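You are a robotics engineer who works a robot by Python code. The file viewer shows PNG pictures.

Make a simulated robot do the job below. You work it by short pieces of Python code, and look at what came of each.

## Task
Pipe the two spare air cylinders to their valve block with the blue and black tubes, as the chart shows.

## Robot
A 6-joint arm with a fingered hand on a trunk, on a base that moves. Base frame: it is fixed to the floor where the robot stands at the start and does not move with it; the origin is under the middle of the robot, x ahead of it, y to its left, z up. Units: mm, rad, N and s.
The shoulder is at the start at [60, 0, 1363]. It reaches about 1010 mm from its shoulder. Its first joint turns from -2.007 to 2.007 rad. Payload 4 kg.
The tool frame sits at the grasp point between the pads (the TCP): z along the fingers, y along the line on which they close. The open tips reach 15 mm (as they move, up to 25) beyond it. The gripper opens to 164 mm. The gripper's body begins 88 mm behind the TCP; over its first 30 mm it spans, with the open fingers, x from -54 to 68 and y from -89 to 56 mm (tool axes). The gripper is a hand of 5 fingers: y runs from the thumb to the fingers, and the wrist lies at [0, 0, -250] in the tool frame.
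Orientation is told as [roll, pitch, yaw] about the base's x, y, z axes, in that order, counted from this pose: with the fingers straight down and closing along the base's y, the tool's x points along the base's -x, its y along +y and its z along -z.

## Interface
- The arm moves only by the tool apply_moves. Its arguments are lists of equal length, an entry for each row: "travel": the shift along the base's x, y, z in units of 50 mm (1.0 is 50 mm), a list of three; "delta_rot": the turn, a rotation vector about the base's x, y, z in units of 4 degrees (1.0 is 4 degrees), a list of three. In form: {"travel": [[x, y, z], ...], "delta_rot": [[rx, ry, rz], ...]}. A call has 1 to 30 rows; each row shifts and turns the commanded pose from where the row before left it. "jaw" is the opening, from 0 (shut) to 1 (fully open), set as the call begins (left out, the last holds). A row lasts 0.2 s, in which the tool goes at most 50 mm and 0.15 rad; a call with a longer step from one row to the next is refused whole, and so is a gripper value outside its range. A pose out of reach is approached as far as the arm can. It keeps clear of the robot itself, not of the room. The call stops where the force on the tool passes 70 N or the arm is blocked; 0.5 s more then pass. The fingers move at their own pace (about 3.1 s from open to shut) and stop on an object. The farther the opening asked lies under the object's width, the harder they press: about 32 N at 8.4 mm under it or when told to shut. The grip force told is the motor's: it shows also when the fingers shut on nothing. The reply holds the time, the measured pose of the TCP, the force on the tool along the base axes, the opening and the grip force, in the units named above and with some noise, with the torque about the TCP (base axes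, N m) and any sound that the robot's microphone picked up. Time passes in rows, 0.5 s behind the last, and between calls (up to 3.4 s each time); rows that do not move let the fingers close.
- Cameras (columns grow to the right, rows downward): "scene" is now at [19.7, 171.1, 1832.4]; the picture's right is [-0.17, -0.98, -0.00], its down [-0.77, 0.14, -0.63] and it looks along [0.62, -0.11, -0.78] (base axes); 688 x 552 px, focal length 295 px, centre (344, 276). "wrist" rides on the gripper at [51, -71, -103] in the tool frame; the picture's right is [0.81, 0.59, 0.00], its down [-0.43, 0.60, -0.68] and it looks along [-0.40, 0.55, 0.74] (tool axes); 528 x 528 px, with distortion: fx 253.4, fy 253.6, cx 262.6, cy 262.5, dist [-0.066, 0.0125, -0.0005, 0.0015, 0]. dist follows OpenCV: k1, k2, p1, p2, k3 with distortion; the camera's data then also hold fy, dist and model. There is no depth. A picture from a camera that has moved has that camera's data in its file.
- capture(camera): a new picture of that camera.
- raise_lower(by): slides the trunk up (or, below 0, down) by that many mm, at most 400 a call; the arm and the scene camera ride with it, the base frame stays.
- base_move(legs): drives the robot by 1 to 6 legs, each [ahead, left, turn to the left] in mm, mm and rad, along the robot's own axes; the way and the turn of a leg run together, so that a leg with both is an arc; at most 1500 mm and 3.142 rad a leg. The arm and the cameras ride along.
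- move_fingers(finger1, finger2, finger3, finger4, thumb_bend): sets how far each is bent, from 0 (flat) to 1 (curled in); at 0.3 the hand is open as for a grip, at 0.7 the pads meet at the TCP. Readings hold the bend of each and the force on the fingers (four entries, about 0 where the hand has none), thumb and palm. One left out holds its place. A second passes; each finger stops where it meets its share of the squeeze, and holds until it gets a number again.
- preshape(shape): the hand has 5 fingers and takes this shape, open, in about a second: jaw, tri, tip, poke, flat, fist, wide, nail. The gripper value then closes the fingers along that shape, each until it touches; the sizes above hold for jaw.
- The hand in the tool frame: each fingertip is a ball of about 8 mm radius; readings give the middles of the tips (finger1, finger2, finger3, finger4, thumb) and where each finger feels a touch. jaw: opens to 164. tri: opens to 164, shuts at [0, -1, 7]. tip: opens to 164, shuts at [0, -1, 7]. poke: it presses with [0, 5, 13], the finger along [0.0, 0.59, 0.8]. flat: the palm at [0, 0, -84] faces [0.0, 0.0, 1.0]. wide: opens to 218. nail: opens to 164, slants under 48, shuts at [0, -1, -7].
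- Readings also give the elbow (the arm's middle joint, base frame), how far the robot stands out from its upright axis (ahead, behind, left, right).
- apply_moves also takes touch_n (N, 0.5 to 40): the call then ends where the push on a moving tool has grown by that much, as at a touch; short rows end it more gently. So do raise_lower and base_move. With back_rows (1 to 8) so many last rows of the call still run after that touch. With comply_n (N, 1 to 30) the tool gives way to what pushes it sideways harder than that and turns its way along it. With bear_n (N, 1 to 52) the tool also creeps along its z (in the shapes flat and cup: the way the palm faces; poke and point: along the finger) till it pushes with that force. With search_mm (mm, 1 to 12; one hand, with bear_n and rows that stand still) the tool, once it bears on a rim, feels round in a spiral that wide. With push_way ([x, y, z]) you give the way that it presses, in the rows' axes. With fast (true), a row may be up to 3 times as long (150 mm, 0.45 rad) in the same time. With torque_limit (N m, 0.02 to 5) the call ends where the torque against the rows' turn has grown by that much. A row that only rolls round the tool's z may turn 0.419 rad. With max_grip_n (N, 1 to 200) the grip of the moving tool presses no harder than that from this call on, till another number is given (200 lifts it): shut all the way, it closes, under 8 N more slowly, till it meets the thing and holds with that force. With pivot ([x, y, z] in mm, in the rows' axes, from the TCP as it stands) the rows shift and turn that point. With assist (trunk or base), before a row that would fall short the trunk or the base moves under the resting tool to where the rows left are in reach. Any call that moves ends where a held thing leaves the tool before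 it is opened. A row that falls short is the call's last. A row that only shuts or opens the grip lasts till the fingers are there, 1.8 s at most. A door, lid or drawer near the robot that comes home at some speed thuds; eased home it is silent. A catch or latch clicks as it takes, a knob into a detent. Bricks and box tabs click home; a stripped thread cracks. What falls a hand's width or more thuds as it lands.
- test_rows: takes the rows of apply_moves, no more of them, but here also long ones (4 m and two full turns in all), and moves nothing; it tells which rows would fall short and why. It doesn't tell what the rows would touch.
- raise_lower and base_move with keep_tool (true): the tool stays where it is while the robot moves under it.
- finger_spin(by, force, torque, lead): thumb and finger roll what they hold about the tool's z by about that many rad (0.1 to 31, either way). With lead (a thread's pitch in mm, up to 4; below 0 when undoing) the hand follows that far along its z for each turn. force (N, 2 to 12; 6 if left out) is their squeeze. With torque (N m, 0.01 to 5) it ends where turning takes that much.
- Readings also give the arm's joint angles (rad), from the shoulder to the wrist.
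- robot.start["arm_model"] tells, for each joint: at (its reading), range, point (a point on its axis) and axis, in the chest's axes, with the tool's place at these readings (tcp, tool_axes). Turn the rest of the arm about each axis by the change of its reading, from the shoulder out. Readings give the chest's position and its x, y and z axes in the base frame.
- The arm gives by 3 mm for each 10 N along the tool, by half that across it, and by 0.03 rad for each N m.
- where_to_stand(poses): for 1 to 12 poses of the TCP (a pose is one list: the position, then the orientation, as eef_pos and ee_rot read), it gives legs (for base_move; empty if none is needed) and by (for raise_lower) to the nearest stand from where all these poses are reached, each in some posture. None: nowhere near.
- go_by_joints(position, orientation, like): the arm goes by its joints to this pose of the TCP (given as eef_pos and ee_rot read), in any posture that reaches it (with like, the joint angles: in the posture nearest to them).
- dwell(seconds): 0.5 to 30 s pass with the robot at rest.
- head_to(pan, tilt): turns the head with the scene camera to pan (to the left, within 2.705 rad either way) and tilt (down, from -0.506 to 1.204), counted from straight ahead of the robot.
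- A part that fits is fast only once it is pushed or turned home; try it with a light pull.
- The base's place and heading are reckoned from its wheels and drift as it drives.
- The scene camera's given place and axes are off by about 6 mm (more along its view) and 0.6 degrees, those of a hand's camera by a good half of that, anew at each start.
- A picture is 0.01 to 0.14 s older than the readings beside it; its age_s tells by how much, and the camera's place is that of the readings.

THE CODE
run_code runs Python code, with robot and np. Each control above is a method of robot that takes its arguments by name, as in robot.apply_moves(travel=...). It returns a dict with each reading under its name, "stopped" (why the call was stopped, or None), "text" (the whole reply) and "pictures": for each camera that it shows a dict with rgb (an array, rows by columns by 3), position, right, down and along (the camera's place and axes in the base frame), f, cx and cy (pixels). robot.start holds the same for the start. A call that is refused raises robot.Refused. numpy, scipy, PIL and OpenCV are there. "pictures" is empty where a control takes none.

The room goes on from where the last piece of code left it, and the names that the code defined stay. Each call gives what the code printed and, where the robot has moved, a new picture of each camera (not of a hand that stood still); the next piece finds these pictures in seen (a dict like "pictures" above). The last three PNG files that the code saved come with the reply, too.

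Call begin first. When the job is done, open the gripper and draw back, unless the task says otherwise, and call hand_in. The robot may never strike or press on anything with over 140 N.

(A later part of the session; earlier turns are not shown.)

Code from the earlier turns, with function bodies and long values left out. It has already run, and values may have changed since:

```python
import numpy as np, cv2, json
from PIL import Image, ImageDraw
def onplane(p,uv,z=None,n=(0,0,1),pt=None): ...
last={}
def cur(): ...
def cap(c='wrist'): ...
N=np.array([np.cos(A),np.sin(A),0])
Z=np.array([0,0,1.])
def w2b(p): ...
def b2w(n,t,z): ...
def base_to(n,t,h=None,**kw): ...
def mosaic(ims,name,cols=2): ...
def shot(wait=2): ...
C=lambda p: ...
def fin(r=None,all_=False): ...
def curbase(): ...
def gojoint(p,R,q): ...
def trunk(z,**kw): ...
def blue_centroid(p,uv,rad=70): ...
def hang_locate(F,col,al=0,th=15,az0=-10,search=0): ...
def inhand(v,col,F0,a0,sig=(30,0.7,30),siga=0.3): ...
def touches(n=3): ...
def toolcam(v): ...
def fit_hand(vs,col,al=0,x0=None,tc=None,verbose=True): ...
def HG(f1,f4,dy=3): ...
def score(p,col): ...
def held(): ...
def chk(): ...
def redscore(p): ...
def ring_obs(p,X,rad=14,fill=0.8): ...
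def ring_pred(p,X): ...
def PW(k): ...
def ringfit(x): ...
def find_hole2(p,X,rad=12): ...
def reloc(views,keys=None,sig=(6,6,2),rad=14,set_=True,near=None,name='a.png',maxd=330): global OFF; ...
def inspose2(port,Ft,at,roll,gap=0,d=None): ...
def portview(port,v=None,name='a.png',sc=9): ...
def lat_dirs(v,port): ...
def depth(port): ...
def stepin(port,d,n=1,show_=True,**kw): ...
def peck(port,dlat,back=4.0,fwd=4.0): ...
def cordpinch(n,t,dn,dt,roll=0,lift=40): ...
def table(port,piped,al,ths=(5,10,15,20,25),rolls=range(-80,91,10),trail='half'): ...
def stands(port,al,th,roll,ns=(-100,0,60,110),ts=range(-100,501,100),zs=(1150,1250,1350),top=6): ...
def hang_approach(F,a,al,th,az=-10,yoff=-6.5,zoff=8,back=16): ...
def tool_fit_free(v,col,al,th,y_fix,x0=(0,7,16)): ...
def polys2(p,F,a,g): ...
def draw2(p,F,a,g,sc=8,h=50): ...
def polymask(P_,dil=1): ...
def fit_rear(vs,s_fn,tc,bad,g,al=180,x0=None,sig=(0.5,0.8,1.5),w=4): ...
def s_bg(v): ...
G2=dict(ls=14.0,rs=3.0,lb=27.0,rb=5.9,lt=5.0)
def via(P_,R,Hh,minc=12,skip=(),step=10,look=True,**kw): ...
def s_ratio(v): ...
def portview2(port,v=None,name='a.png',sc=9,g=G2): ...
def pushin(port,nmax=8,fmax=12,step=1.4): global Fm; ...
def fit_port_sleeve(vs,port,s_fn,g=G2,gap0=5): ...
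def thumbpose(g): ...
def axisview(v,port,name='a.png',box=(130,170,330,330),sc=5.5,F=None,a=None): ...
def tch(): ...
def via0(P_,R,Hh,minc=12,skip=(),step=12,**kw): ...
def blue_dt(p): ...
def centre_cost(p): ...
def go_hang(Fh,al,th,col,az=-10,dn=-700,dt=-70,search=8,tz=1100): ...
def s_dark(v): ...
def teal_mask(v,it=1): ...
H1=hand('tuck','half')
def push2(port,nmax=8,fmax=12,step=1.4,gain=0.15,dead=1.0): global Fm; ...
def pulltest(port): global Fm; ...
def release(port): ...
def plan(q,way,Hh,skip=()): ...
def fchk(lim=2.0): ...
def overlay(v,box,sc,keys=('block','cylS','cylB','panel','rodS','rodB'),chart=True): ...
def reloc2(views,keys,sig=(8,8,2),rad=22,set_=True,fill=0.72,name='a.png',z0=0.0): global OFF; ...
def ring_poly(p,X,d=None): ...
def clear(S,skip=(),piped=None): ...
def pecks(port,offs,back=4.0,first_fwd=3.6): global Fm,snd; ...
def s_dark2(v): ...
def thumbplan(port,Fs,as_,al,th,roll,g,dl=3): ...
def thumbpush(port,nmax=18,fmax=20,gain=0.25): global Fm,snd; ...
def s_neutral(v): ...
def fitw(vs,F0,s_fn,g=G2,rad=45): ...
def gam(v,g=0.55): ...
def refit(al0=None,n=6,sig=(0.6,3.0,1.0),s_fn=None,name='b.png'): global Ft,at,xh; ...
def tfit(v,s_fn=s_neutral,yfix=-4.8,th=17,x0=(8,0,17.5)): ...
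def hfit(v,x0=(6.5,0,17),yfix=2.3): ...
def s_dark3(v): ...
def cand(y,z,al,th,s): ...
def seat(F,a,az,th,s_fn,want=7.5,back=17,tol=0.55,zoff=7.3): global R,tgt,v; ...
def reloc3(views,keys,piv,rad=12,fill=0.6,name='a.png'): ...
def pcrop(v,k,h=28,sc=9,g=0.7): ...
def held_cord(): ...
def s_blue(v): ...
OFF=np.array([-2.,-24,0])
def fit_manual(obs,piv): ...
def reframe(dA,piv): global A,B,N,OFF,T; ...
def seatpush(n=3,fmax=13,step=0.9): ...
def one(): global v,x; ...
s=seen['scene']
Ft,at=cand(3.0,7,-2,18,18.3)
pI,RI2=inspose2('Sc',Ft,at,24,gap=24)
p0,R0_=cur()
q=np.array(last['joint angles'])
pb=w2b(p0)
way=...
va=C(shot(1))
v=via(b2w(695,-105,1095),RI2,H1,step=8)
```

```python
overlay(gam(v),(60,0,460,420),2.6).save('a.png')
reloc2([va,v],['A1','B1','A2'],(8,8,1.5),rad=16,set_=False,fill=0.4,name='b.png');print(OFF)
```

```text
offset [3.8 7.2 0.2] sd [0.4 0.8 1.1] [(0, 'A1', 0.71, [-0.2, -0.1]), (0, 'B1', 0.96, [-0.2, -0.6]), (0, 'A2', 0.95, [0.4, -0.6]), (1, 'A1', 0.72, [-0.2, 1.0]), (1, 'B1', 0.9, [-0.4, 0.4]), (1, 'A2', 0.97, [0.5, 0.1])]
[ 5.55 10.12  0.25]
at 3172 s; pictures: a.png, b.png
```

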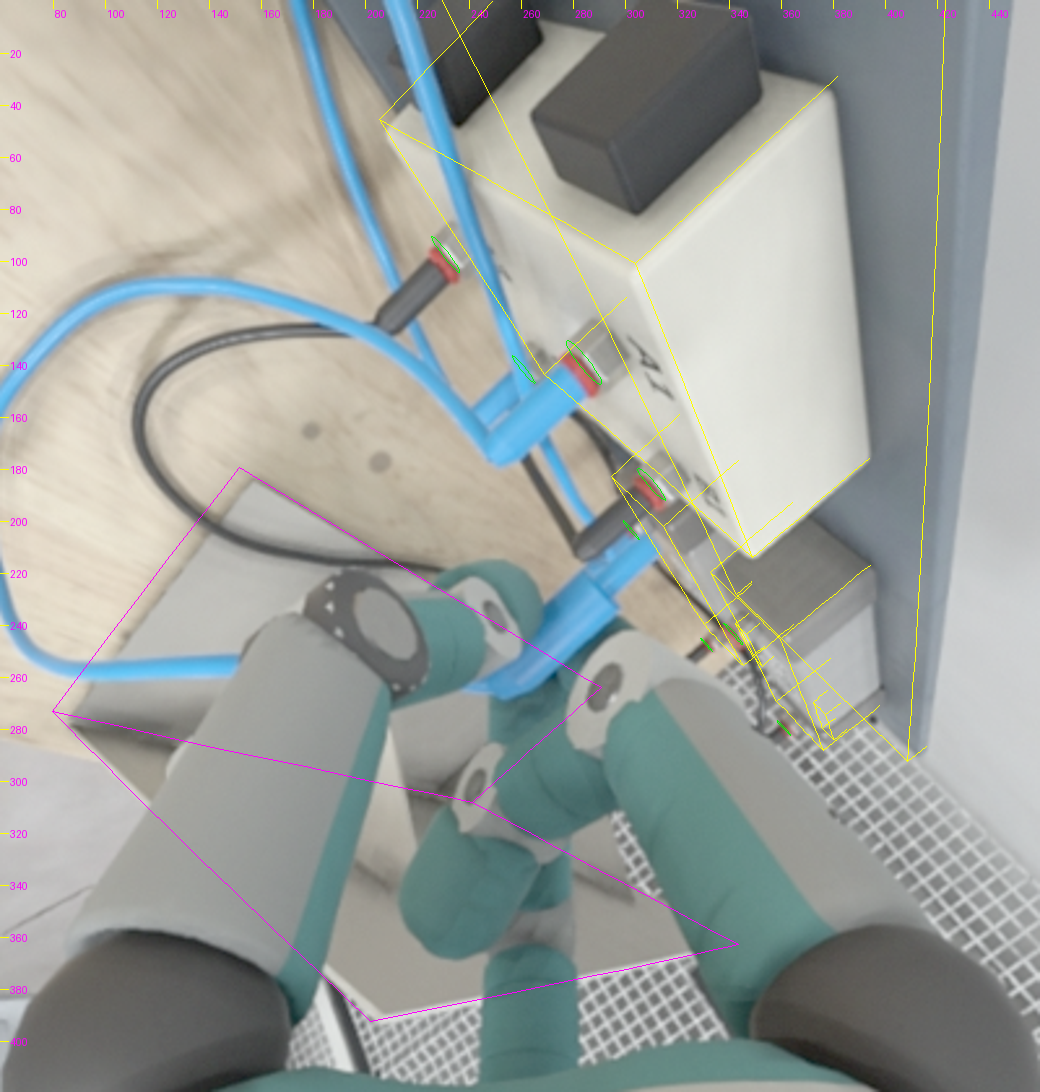

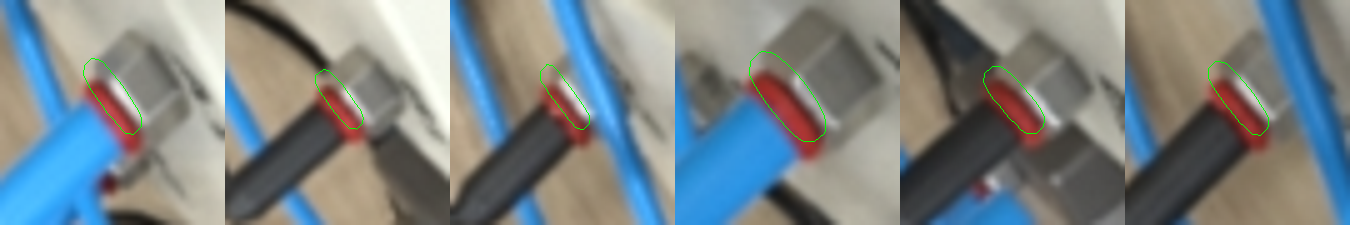

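```python
OFF=np.array([3.8,7.2,0.2])
p0,R0_=cur();q=np.array(last['joint angles']);b=curbase();print(b)
way=[(p0,RI2,b),(b2w(693,-190,1090),RI2,b),(b2w(693,-190,1090),RI2,(-100,-127,0,1330)),(b2w(693,-300,1085),RI2,(-100,-127,0,1330))]
plan(q,way,H1)
```

```text
(np.float64(-91.3043540702315), np.float64(64.85379655669976), -0.012000000000000004, np.float64(1330.1))
[ 693. -190. 1090.] (np.float64(-91.3043540702315), np.float64(64.85379655669976), -0.012000000000000004, np.float64(1330.1)) tether 100  q [ 0.23  0.96  0.    1.21  2.6  -0.62 -1.45] margin 0.27 jump 0.01 [('chart2', 35.2), ('B1', 42.5), ('A1', 44.9)]
[ 693. -190. 1090.] (-100, -127, 0, 1330) tether 100  q [-0.05  0.93  0.    1.26  2.5  -0.74 -1.12] margin 0.27 jump 0.03 [('chart2', 35.2), ('B1', 42.5), ('A1', 62.8)]
[ 693. -300. 1085.] (-100, -127, 0, 1330) tether 192  q [ 0.12  0.95  0.    1.24  2.54 -0.66 -1.29] margin 0.33 jump 0.01 [('chart2', 26.0), ('B1', 42.4), ('cylS', 62.3)]
at 3172 s; pictures: none, as the robot has not moved
```

```python
v1=via(b2w(693,-190,1090),RI2,H1,step=8);fchk();fin()
base_to(-100,-127,keep_tool=True);fchk();fin()
v2=C(shot(2))
reloc2([v2],['B1'],(8,8,1),rad=16,set_=False,fill=0.4,name=None)
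overlay(gam(v2),(60,0,460,420),2.4).save('a.png')
```

```text
q [ 0.23  0.96  0.    1.21  2.6  -0.62 -1.45] margin 0.27 jump 0.01 [('chart2', 35.2), ('B1', 42.5), ('A1', 44.9)]
t 3175.7 bend [1.0, 0.65, 0.65, 0.45, 0.7] ff [0.1, 8.9, 7.6, 0.0, 17.2, 0.0] tips [[8.1, 13.3, 9.7], [-7.7, 12.8, 9.4], [0.6, -7.9, 7.9]] ['touch: [-, [8.6, 8.3, 8.7], [-6.2, 8.1, 6.6], -, [1.5, -3.0, 6.7]]'] F [-0.2 -0.  -0.3] 
base (array([-101.44, -129.61]), 0.057) None tcp [ 694.03 -189.5  1090.4 ]
t 3180.0 bend [1.0, 0.65, 0.65, 0.45, 0.7] ff [0.0, 8.7, 7.6, 0.0, 17.0, 0.0] tips [[8.1, 13.3, 9.7], [-7.7, 12.8, 9.4], [0.6, -7.9, 7.9]] ['touch: [-, [7.4, 8.4, 7.9], [-6.1, 7.7, 6.7], -, [1.0, -4.0, 5.5]]'] F [-0.4 -0.1  0. ] 
offset [6.2 7.5 0. ] sd [0.8 1.1 1. ] [(0, 'B1', 0.91, [-0.0, 0.0])]
at 3181 s; pictures: scene, wrist, a.png
```

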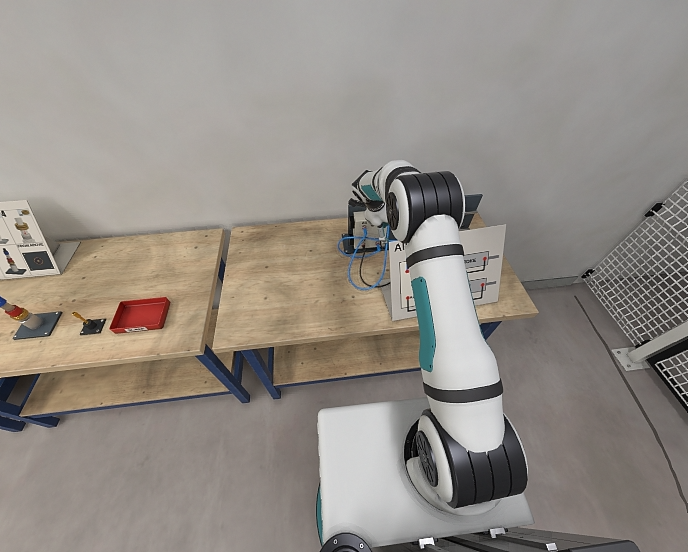

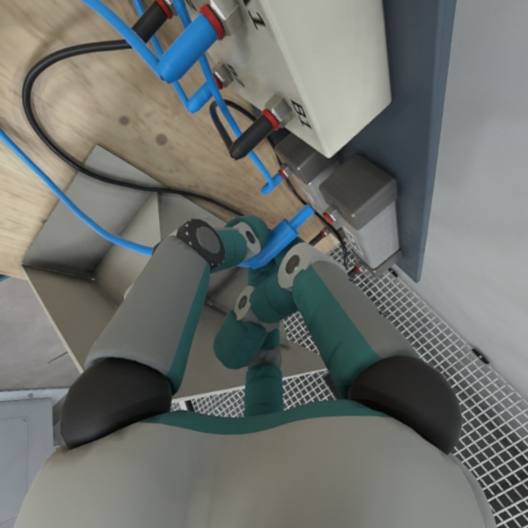

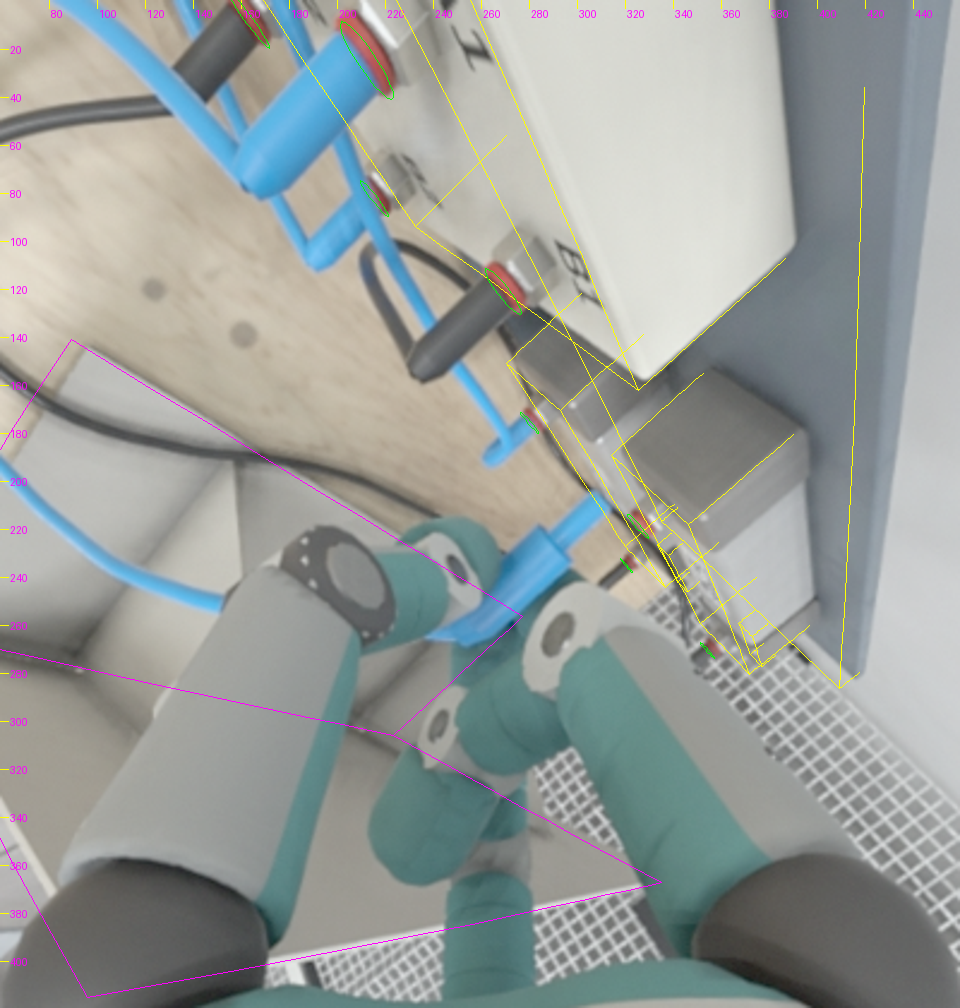

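```python
OFF=np.array([6.5,7.5,0.2])
v3=via(b2w(697,-250,1087),RI2,H1,step=8);fchk()
v4=via(b2w(700,-305,1075),RI2,H1,step=8);fchk();fin()
reloc2([v3,v4],['Sc'],(6,6,1),rad=14,set_=False,fill=0.65,name='b.png')
overlay(gam(v4),(160,60,420,320),3.6).save('a.png')
```

```text
q [ 0.02  0.94  0.    1.26  2.51 -0.69 -1.2 ] margin 0.35 jump 0.01 [('chart2', 31.5), ('B1', 43.2), ('block', 62.8)]
  q [ 0.11  0.98  0.    1.22  2.53 -0.66 -1.29] margin 0.33 jump 0.01 [('chart2', 29.4), ('Sc', 52.5), ('cylS', 53.7)]
t 3187.6 bend [1.0, 0.65, 0.65, 0.45, 0.7] ff [0.0, 8.7, 7.6, 0.0, 17.1, 0.0] tips [[8.1, 13.3, 9.7], [-7.7, 12.8, 9.4], [0.6, -7.9, 7.9]] ['touch: [-, [8.3, 8.1, 7.9], [-5.9, 7.8, 7.2], -, [0.2, -3.1, 5.3]]'] F [-0.  -0.1  0. ] 
offset [7.4 8.4 0.1] sd [0.7 1.3 1. ] [(0, 'Sc', 0.85, [-0.9, -0.1]), (1, 'Sc', 0.87, [0.8, 0.1])]
at 3188 s; pictures: scene, wrist, b.png, a.png
```

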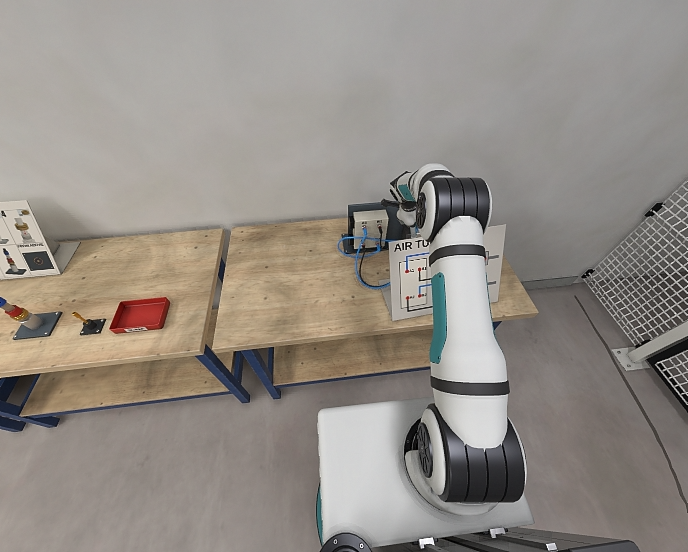

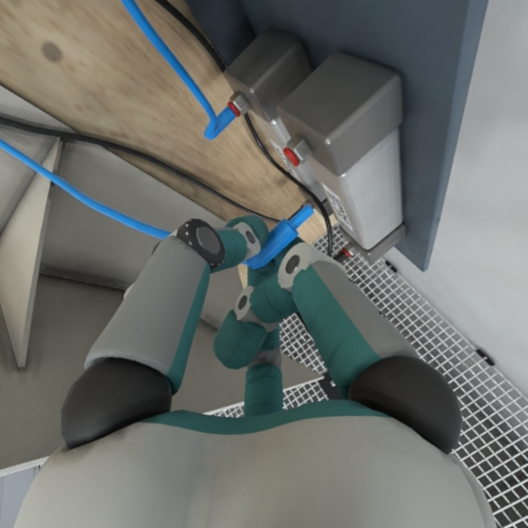

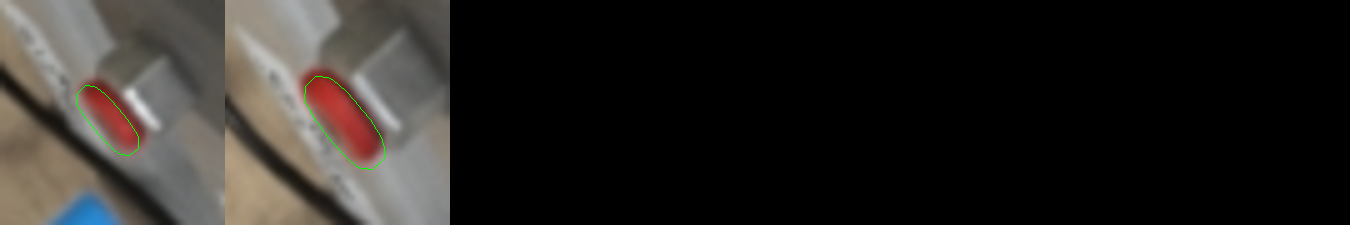

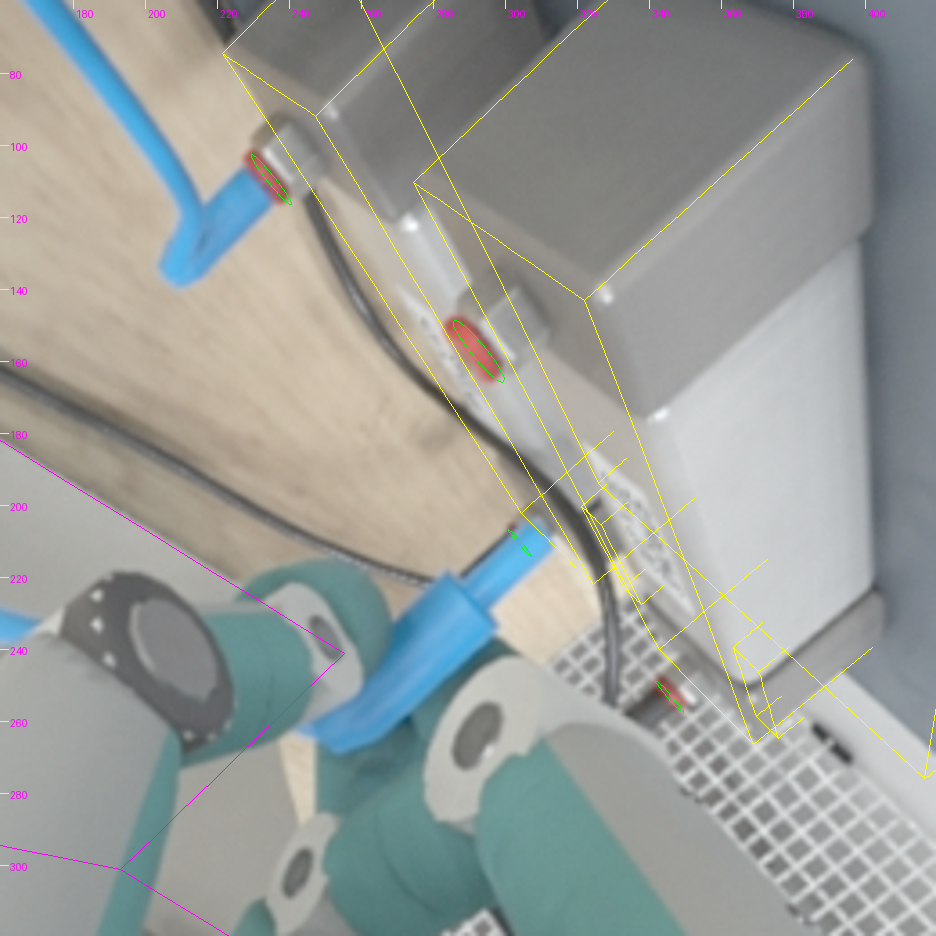

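```python
port='Sc'
OFF=np.array([7.4,8.4,0.1])
pI,RI2=inspose2('Sc',Ft,at,24,gap=26)
v5=via(pI+Z*20,RI2,H1,step=6,skip=('Sc',));fchk()
v=via(pI,RI2,H1,step=5,skip=('Sc',));fchk();fin()
reloc2([v4,v5,v],['Sc'],(6,6,1),rad=14,set_=True,fill=0.65,name=None)
_,im=portview2(port,gam(v,0.7))
cs=[(3.0,7,-2,18,18.3),(3.0,7,-3,20,18.5),(3.2,7,-1,22,18.6),(3.0,7,-5,15,18.2)]
mosaic([draw2(toolcam(gam(v)),*cand(*c),G2,6,45) for c in cs],'b.png',2)
```

```text
q [ 0.12  1.05  0.    1.17  2.52 -0.63 -1.28] margin 0.34 jump 0.0 [('chart2', 28.9), ('cylS', 42.8), ('B1', 63.4)]
  q [ 0.12  1.08  0.    1.16  2.5  -0.61 -1.26] margin 0.34 jump 0.0 [('chart2', 25.6), ('cylS', 42.5), ('block', 48.8)]
t 3193.3 bend [1.0, 0.65, 0.65, 0.45, 0.7] ff [0.1, 8.7, 7.6, 0.0, 17.1, 0.0] tips [[8.1, 13.3, 9.7], [-7.7, 12.8, 9.4], [-0.3, -8.2, 6.2]] ['touch: [-, [7.9, 7.5, 8.6], [-5.4, 8.6, 6.3], -, [0.9, -3.2, 5.8]]'] F [ 0.2 -0.3  0.3] 
offset [ 7.2  9.  -0.2] sd [0.5 1.3 1. ] [(0, 'Sc', 0.85, [0.2, -0.5]), (1, 'Sc', 0.9, [-0.7, 0.2]), (2, 'Sc', 0.87, [0.6, 0.5])]
at 3193 s; pictures: scene, wrist, a.png, b.png
```

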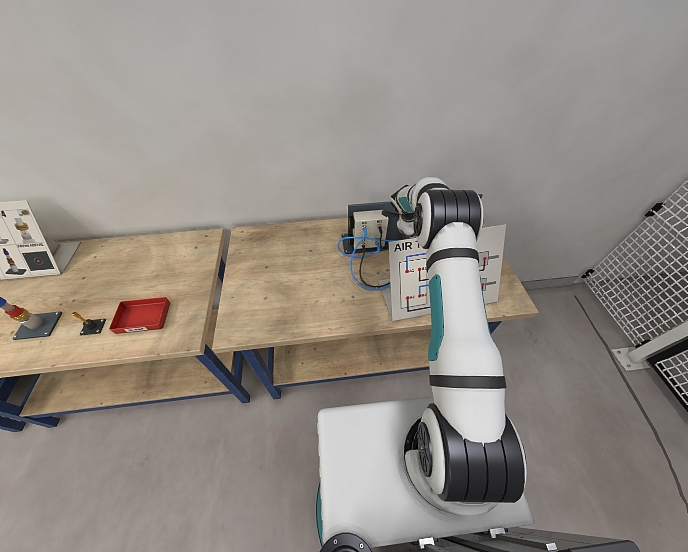

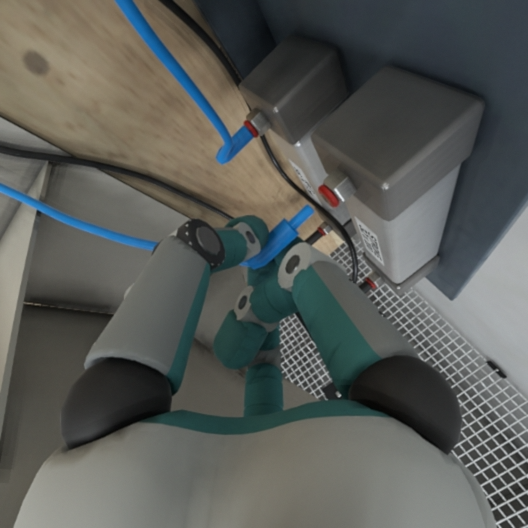

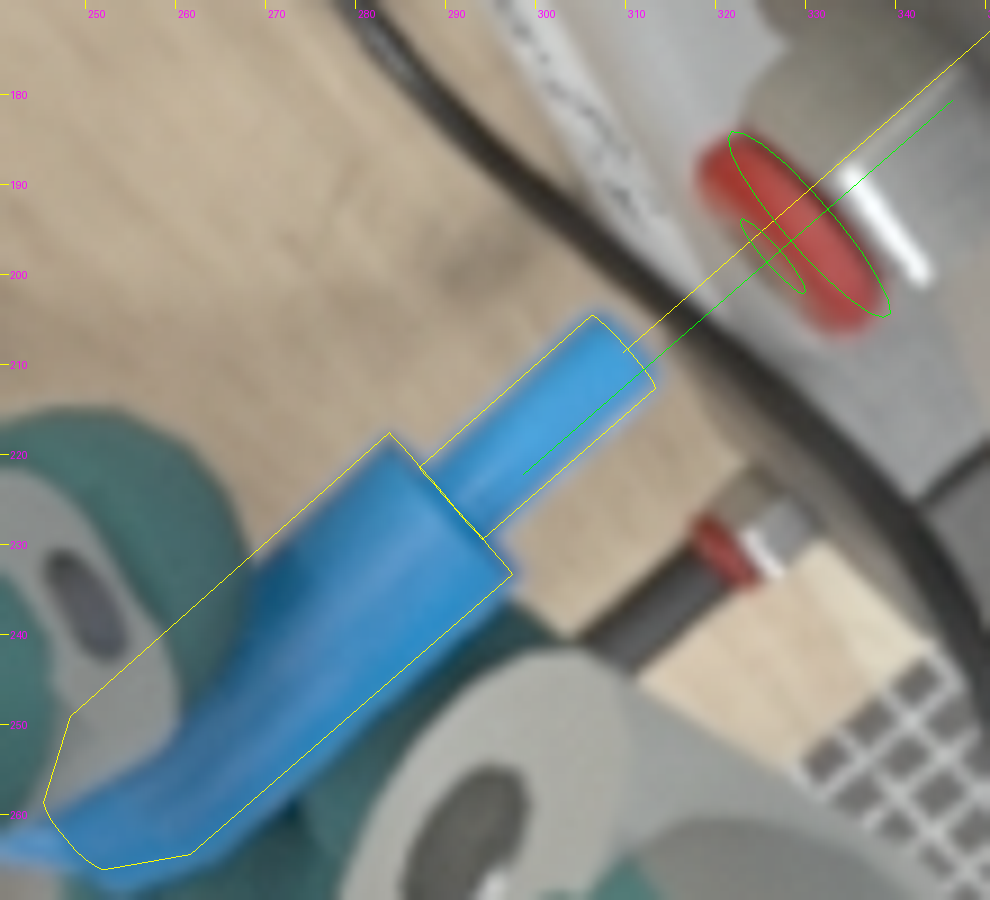

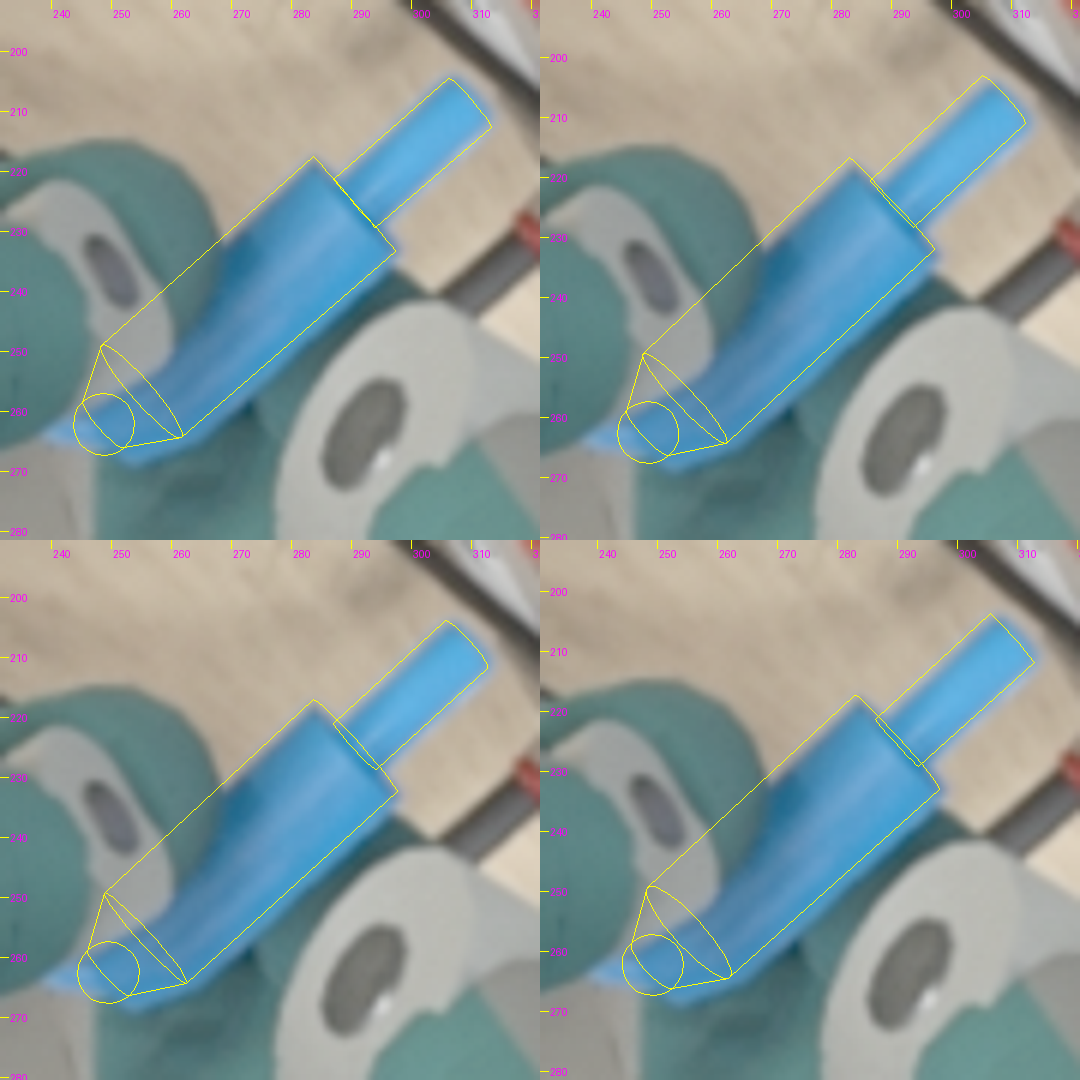

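```python
los,perp=lat_dirs(v,port);print(w2b(los),w2b(perp),depth(port))
e=b2w(*depth(port))
d=-(e@perp)*perp+(3.5-e@los)*los+perp*0.1
Fm,snd,r=stepin(port,d+N*5,2)
Fm,snd,r=stepin(port,N*(-3-depth(port)[0]),2)
v,im=portview2(port,gam(C(shot(2)),0.7))
```

```text
[ 0.   -0.82 -0.58] [-0.    0.58 -0.82] [-11.74   0.98  -1.27]
tip [-7.5 -3.9 -1.4] F [-0.1 -0.2 -0.4] lat(los,perp) [0.4 0.2] ff [8.8, 7.5, 17.1]  
tip [-2.1 -3.8 -2.2] F [-0.2 -0.1 -0.4] lat(los,perp) [0.3 0.2] ff [8.7, 7.6, 17.1]
at 3197 s; pictures: scene, wrist, a.png
```

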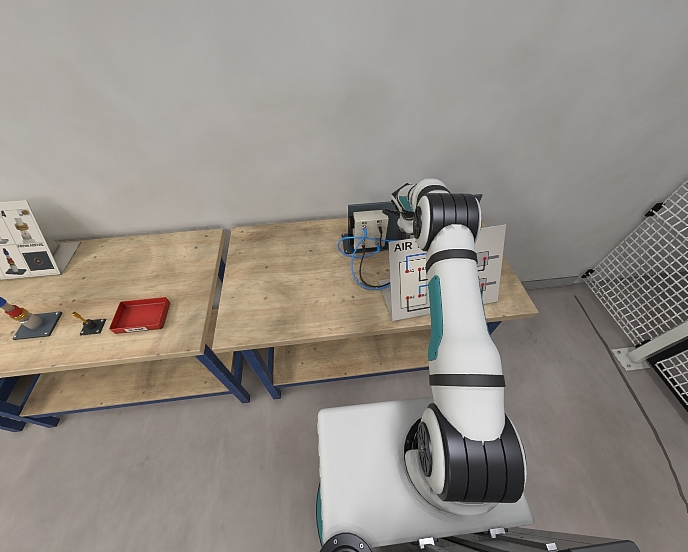

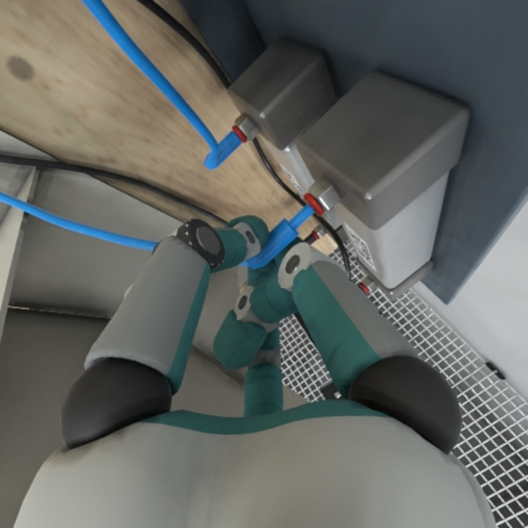

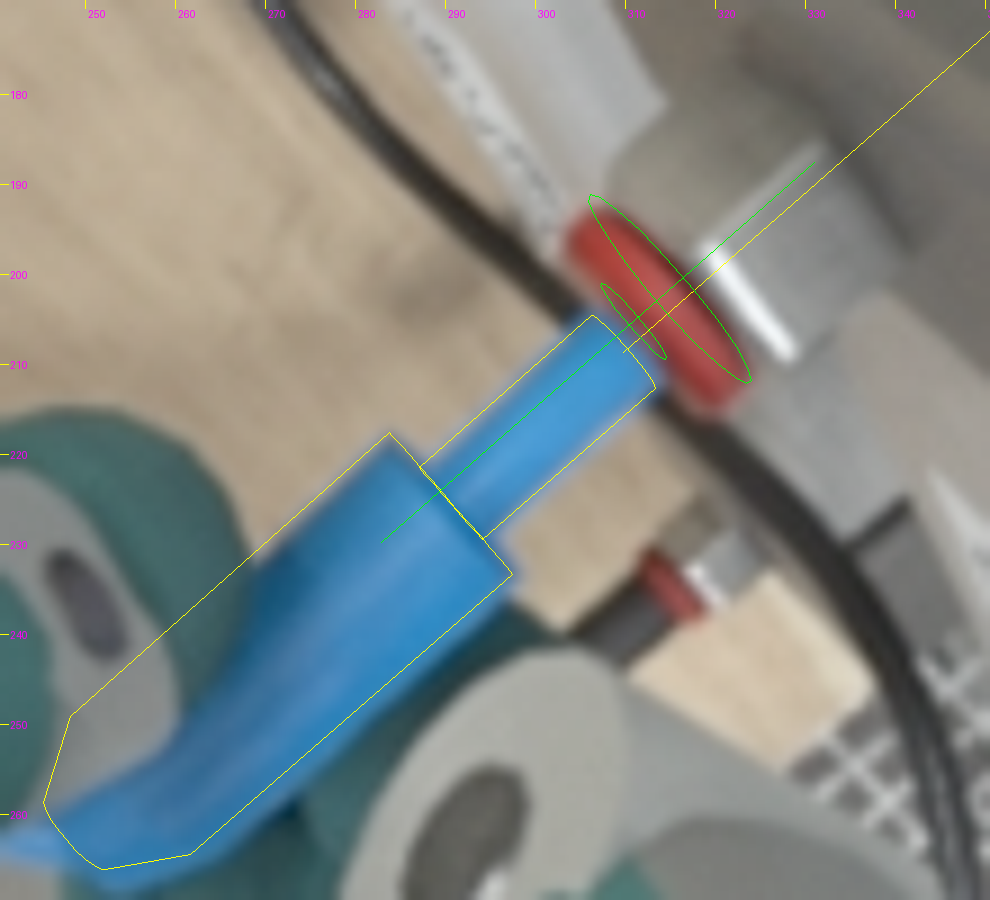

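```python
Fm,snd,r=stepin(port,perp*0.6)
for i in range(4):
    Fm,snd,r=stepin(port,N*1.3)
    if abs(Fm[0])>2.2: break
v,im=portview2(port,gam(C(shot(2)),0.7))
```

```text
tip [-2.1 -3.8 -2.2] F [-0.1 -0.1 -0.6] lat(los,perp) [0.5 0.5] ff [8.6, 7.5, 17.1]  
tip [-1.2 -2.8 -1.9] F [-1.8 -0.3 -0.4] lat(los,perp) [0.4 0.1] ff [8.6, 7.8, 17.6]  
tip [-2.  -3.6 -1.5] F [-5.  -0.1 -0.6] lat(los,perp) [0.4 0.5] ff [8.2, 8.0, 17.7]
at 3200 s; pictures: scene, wrist, a.png
```

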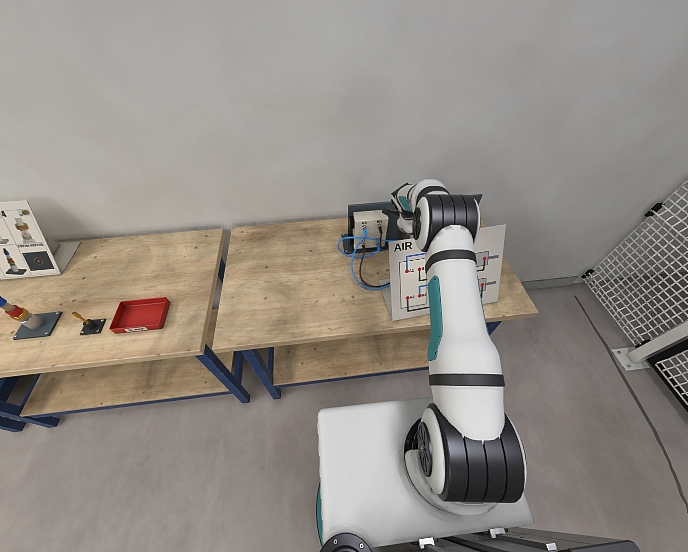

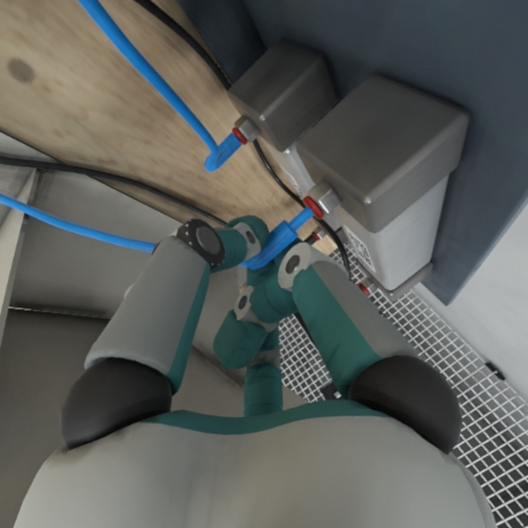

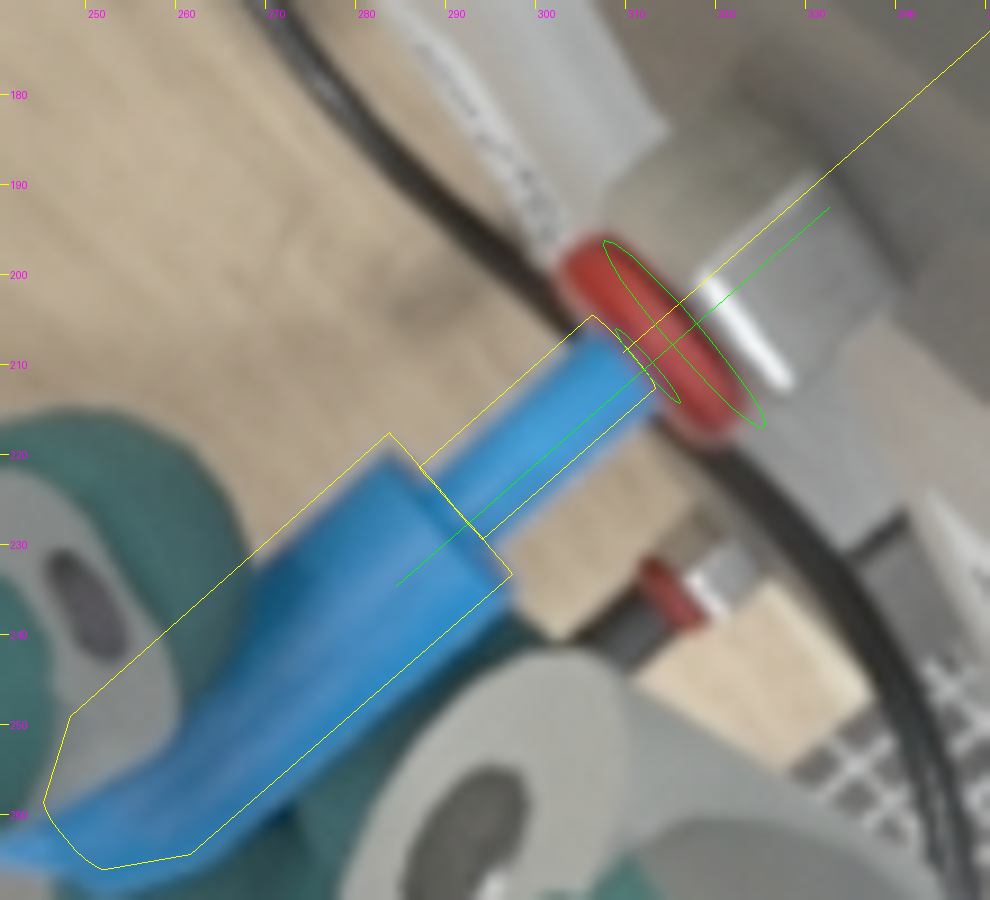

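```python
pecks(port,[(2,0),(-2,0),(4,0),(-4,0)],back=4.0,first_fwd=3.6)
v,im=portview2(port,gam(C(shot(2)),0.7))
```

```text
tip [-0.6 -4.1 -2.7] e(los,perp) [ 4.9 -0.2] F [-0.2 -0.5 -0.6] lat [0.7 0.1] ff [8.9, 7.1, 16.6]  
  offset 2 0
at 3203 s; pictures: scene, wrist, a.png
```

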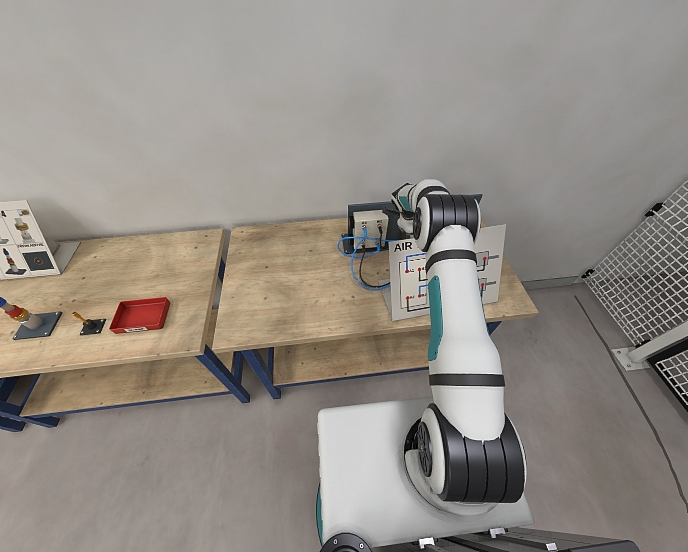

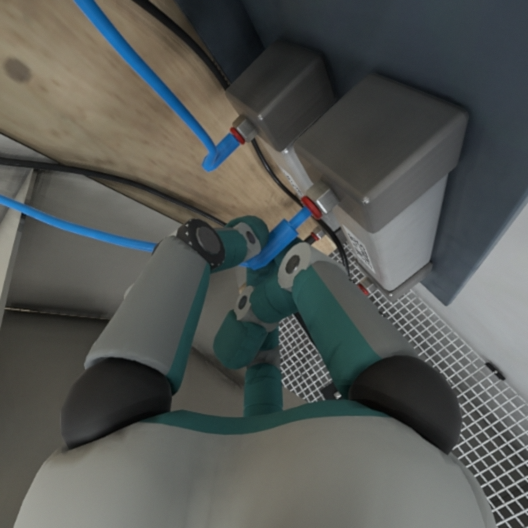

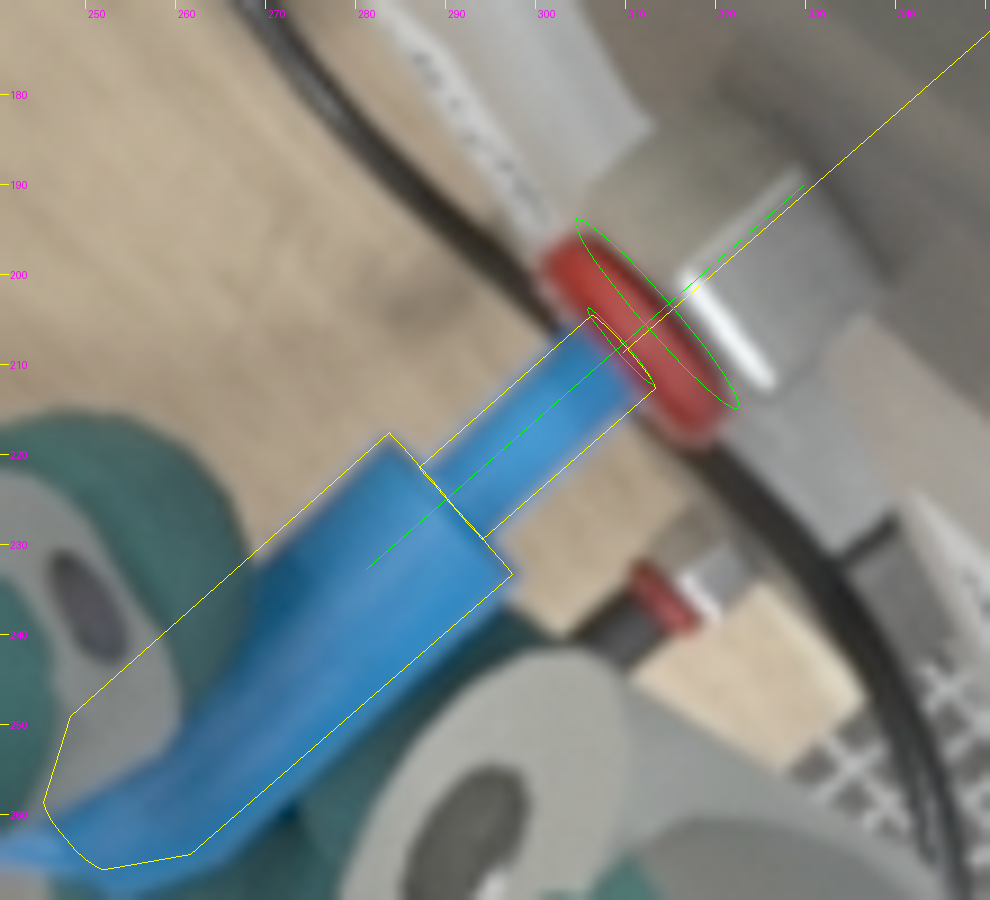

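```python
snd=push2(port,6,fmax=6,step=1.4,gain=0.25,dead=0.5)
v,im=portview2(port,gam(C(shot(2)),0.7));fin()
```

```text
tip [ 1.2 -5.1 -3.3] F [-1.7 -0.8 -0.4] lat(los,perp) [ 0.9 -0.1] ff [9.2, 7.1, 16.4]  
tip [ 0.9 -5.4 -2.8] F [-2.4 -0.9 -0.2] lat(los,perp) [ 0.9 -0.4] ff [9.1, 7.5, 16.7]  
tip [ 2.8 -5.  -5.3] F [-3.7 -0.6 -0.1] lat(los,perp) [ 0.6 -0.2] ff [8.9, 7.8, 17.1]  
tip [ 4.1 -5.5 -4.3] F [-5.8 -0.1 -0.5] lat(los,perp) [0.4 0.4] ff [8.6, 7.9, 17.3]  
tip [ 6.5 -4.7 -2.9] F [-3.9 -0.2 -0.7] lat(los,perp) [0.6 0.5] ff [8.7, 7.4, 17.1]  
tip [ 6.7 -5.1 -2.8] F [-5.8  0.4 -0.8] lat(los,perp) [0.1 0.9] ff [8.2, 7.7, 17.7]  
t 3210.2 bend [1.0, 0.65, 0.65, 0.45, 0.7] ff [0.1, 8.2, 7.6, 0.0, 17.8, 0.0] tips [[6.6, 13.2, 8.6], [-8.9, 11.5, 8.7], [-0.3, -8.2, 6.2]] ['touch: [-, [6.9, 8.4, 8.2], [-7.1, 8.1, 7.1], -, [0.3, -2.7, 6.4]]'] F [-5.5  0.4 -0.8]
at 3210 s; pictures: scene, wrist, a.png
```

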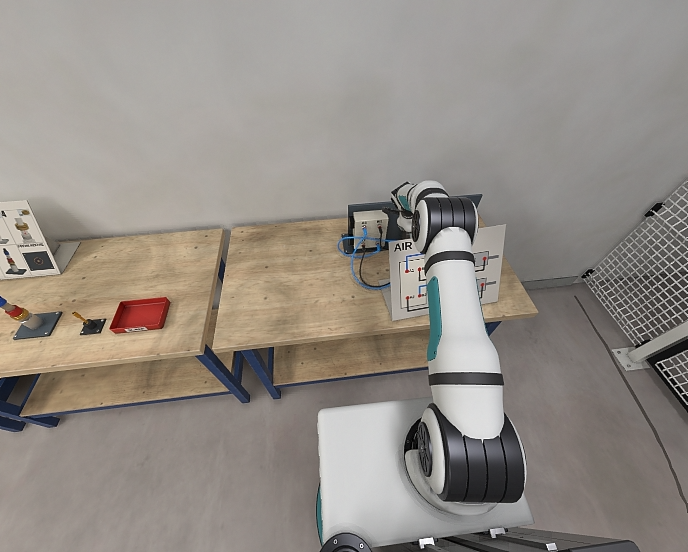

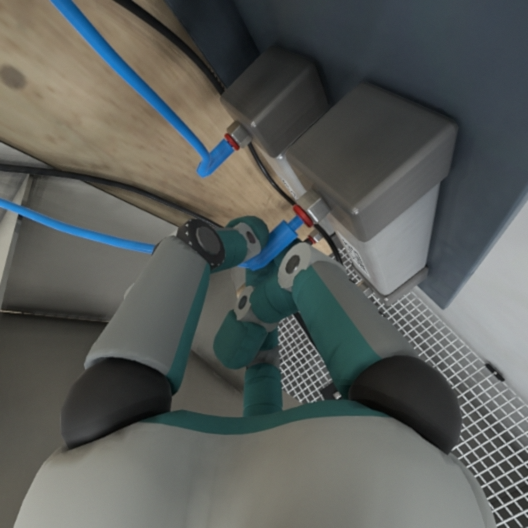

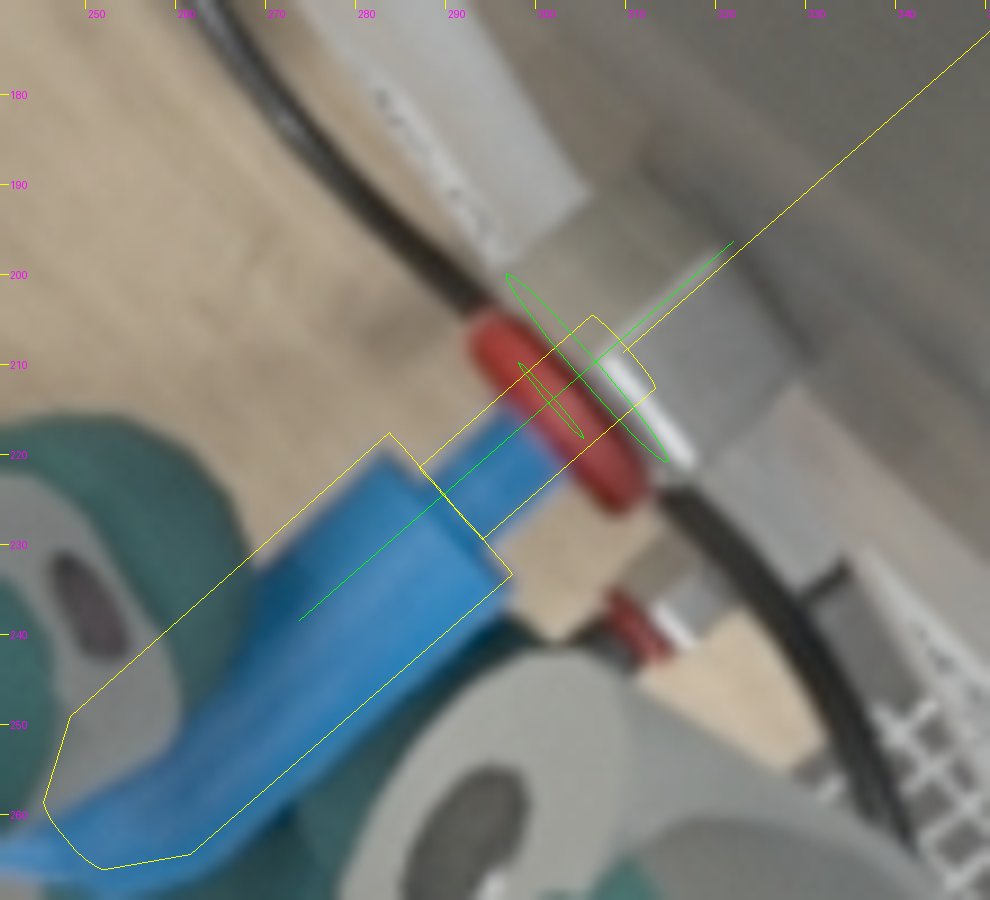

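```python
snd=push2(port,9,fmax=17.5,step=1.3,gain=0.25,dead=0.5)
v,im=portview2(port,gam(C(shot(2)),0.7));fin()
```

```text
tip [ 6.9 -4.8 -3.3] F [-6.4 -0.3 -0. ] lat(los,perp) [ 0.2 -0.1] ff [8.7, 7.8, 17.5]  
tip [ 6.5 -5.2 -4.1] F [-10.6   1.1   0.6] lat(los,perp) [-1.2  0.1] ff [8.7, 8.0, 18.7]  
tip [ 6.8 -4.7 -4.4] F [-11.1   0.5   0.4] lat(los,perp) [-0.7 -0. ] ff [8.7, 8.0, 18.2]  
tip [ 7.9 -4.4 -4.3] F [-14.    1.8   0.3] lat(los,perp) [-1.7  0.8] ff [8.7, 8.0, 19.2]  
tip [ 8.3 -4.  -4.2] F [-14.    1.3   0. ] lat(los,perp) [-1.1  0.7] ff [8.8, 8.0, 19.1]  
tip [ 9.7 -2.8 -4.2] F [-15.1   0.8   0. ] lat(los,perp) [-0.6  0.4] ff [9.1, 8.0, 18.6]  
tip [ 9.8 -3.  -4.3] F [-16.1   1.3  -0.4] lat(los,perp) [-0.8  1.1] ff [9.0, 8.0, 19.1]  
tip [13.2 -2.9 -5.5] F [-16.2   1.7  -0.9] lat(los,perp) [-0.9  1.7] ff [9.1, 6.2, 17.5]  
tip [14.3 -3.5 -5.4] F [-11.5   0.3  -1.4] lat(los,perp) [0.6 1.4] ff [9.2, 5.7, 15.5]  
t 3220.6 bend [1.0, 0.66, 0.65, 0.45, 0.7] ff [0.0, 9.1, 5.7, 0.0, 15.5, 0.0] tips [[4.0, 14.0, 8.1], [-12.8, 10.0, 8.6], [-1.0, -6.7, 5.9]] ['touch: [-, [5.7, 8.3, 5.7], [-11.5, 8.1, 4.3], -, [1.2, -1.9, 4.4]]'] F [-11.6   0.5  -1.9]
at 3221 s; pictures: scene, wrist, a.png
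```

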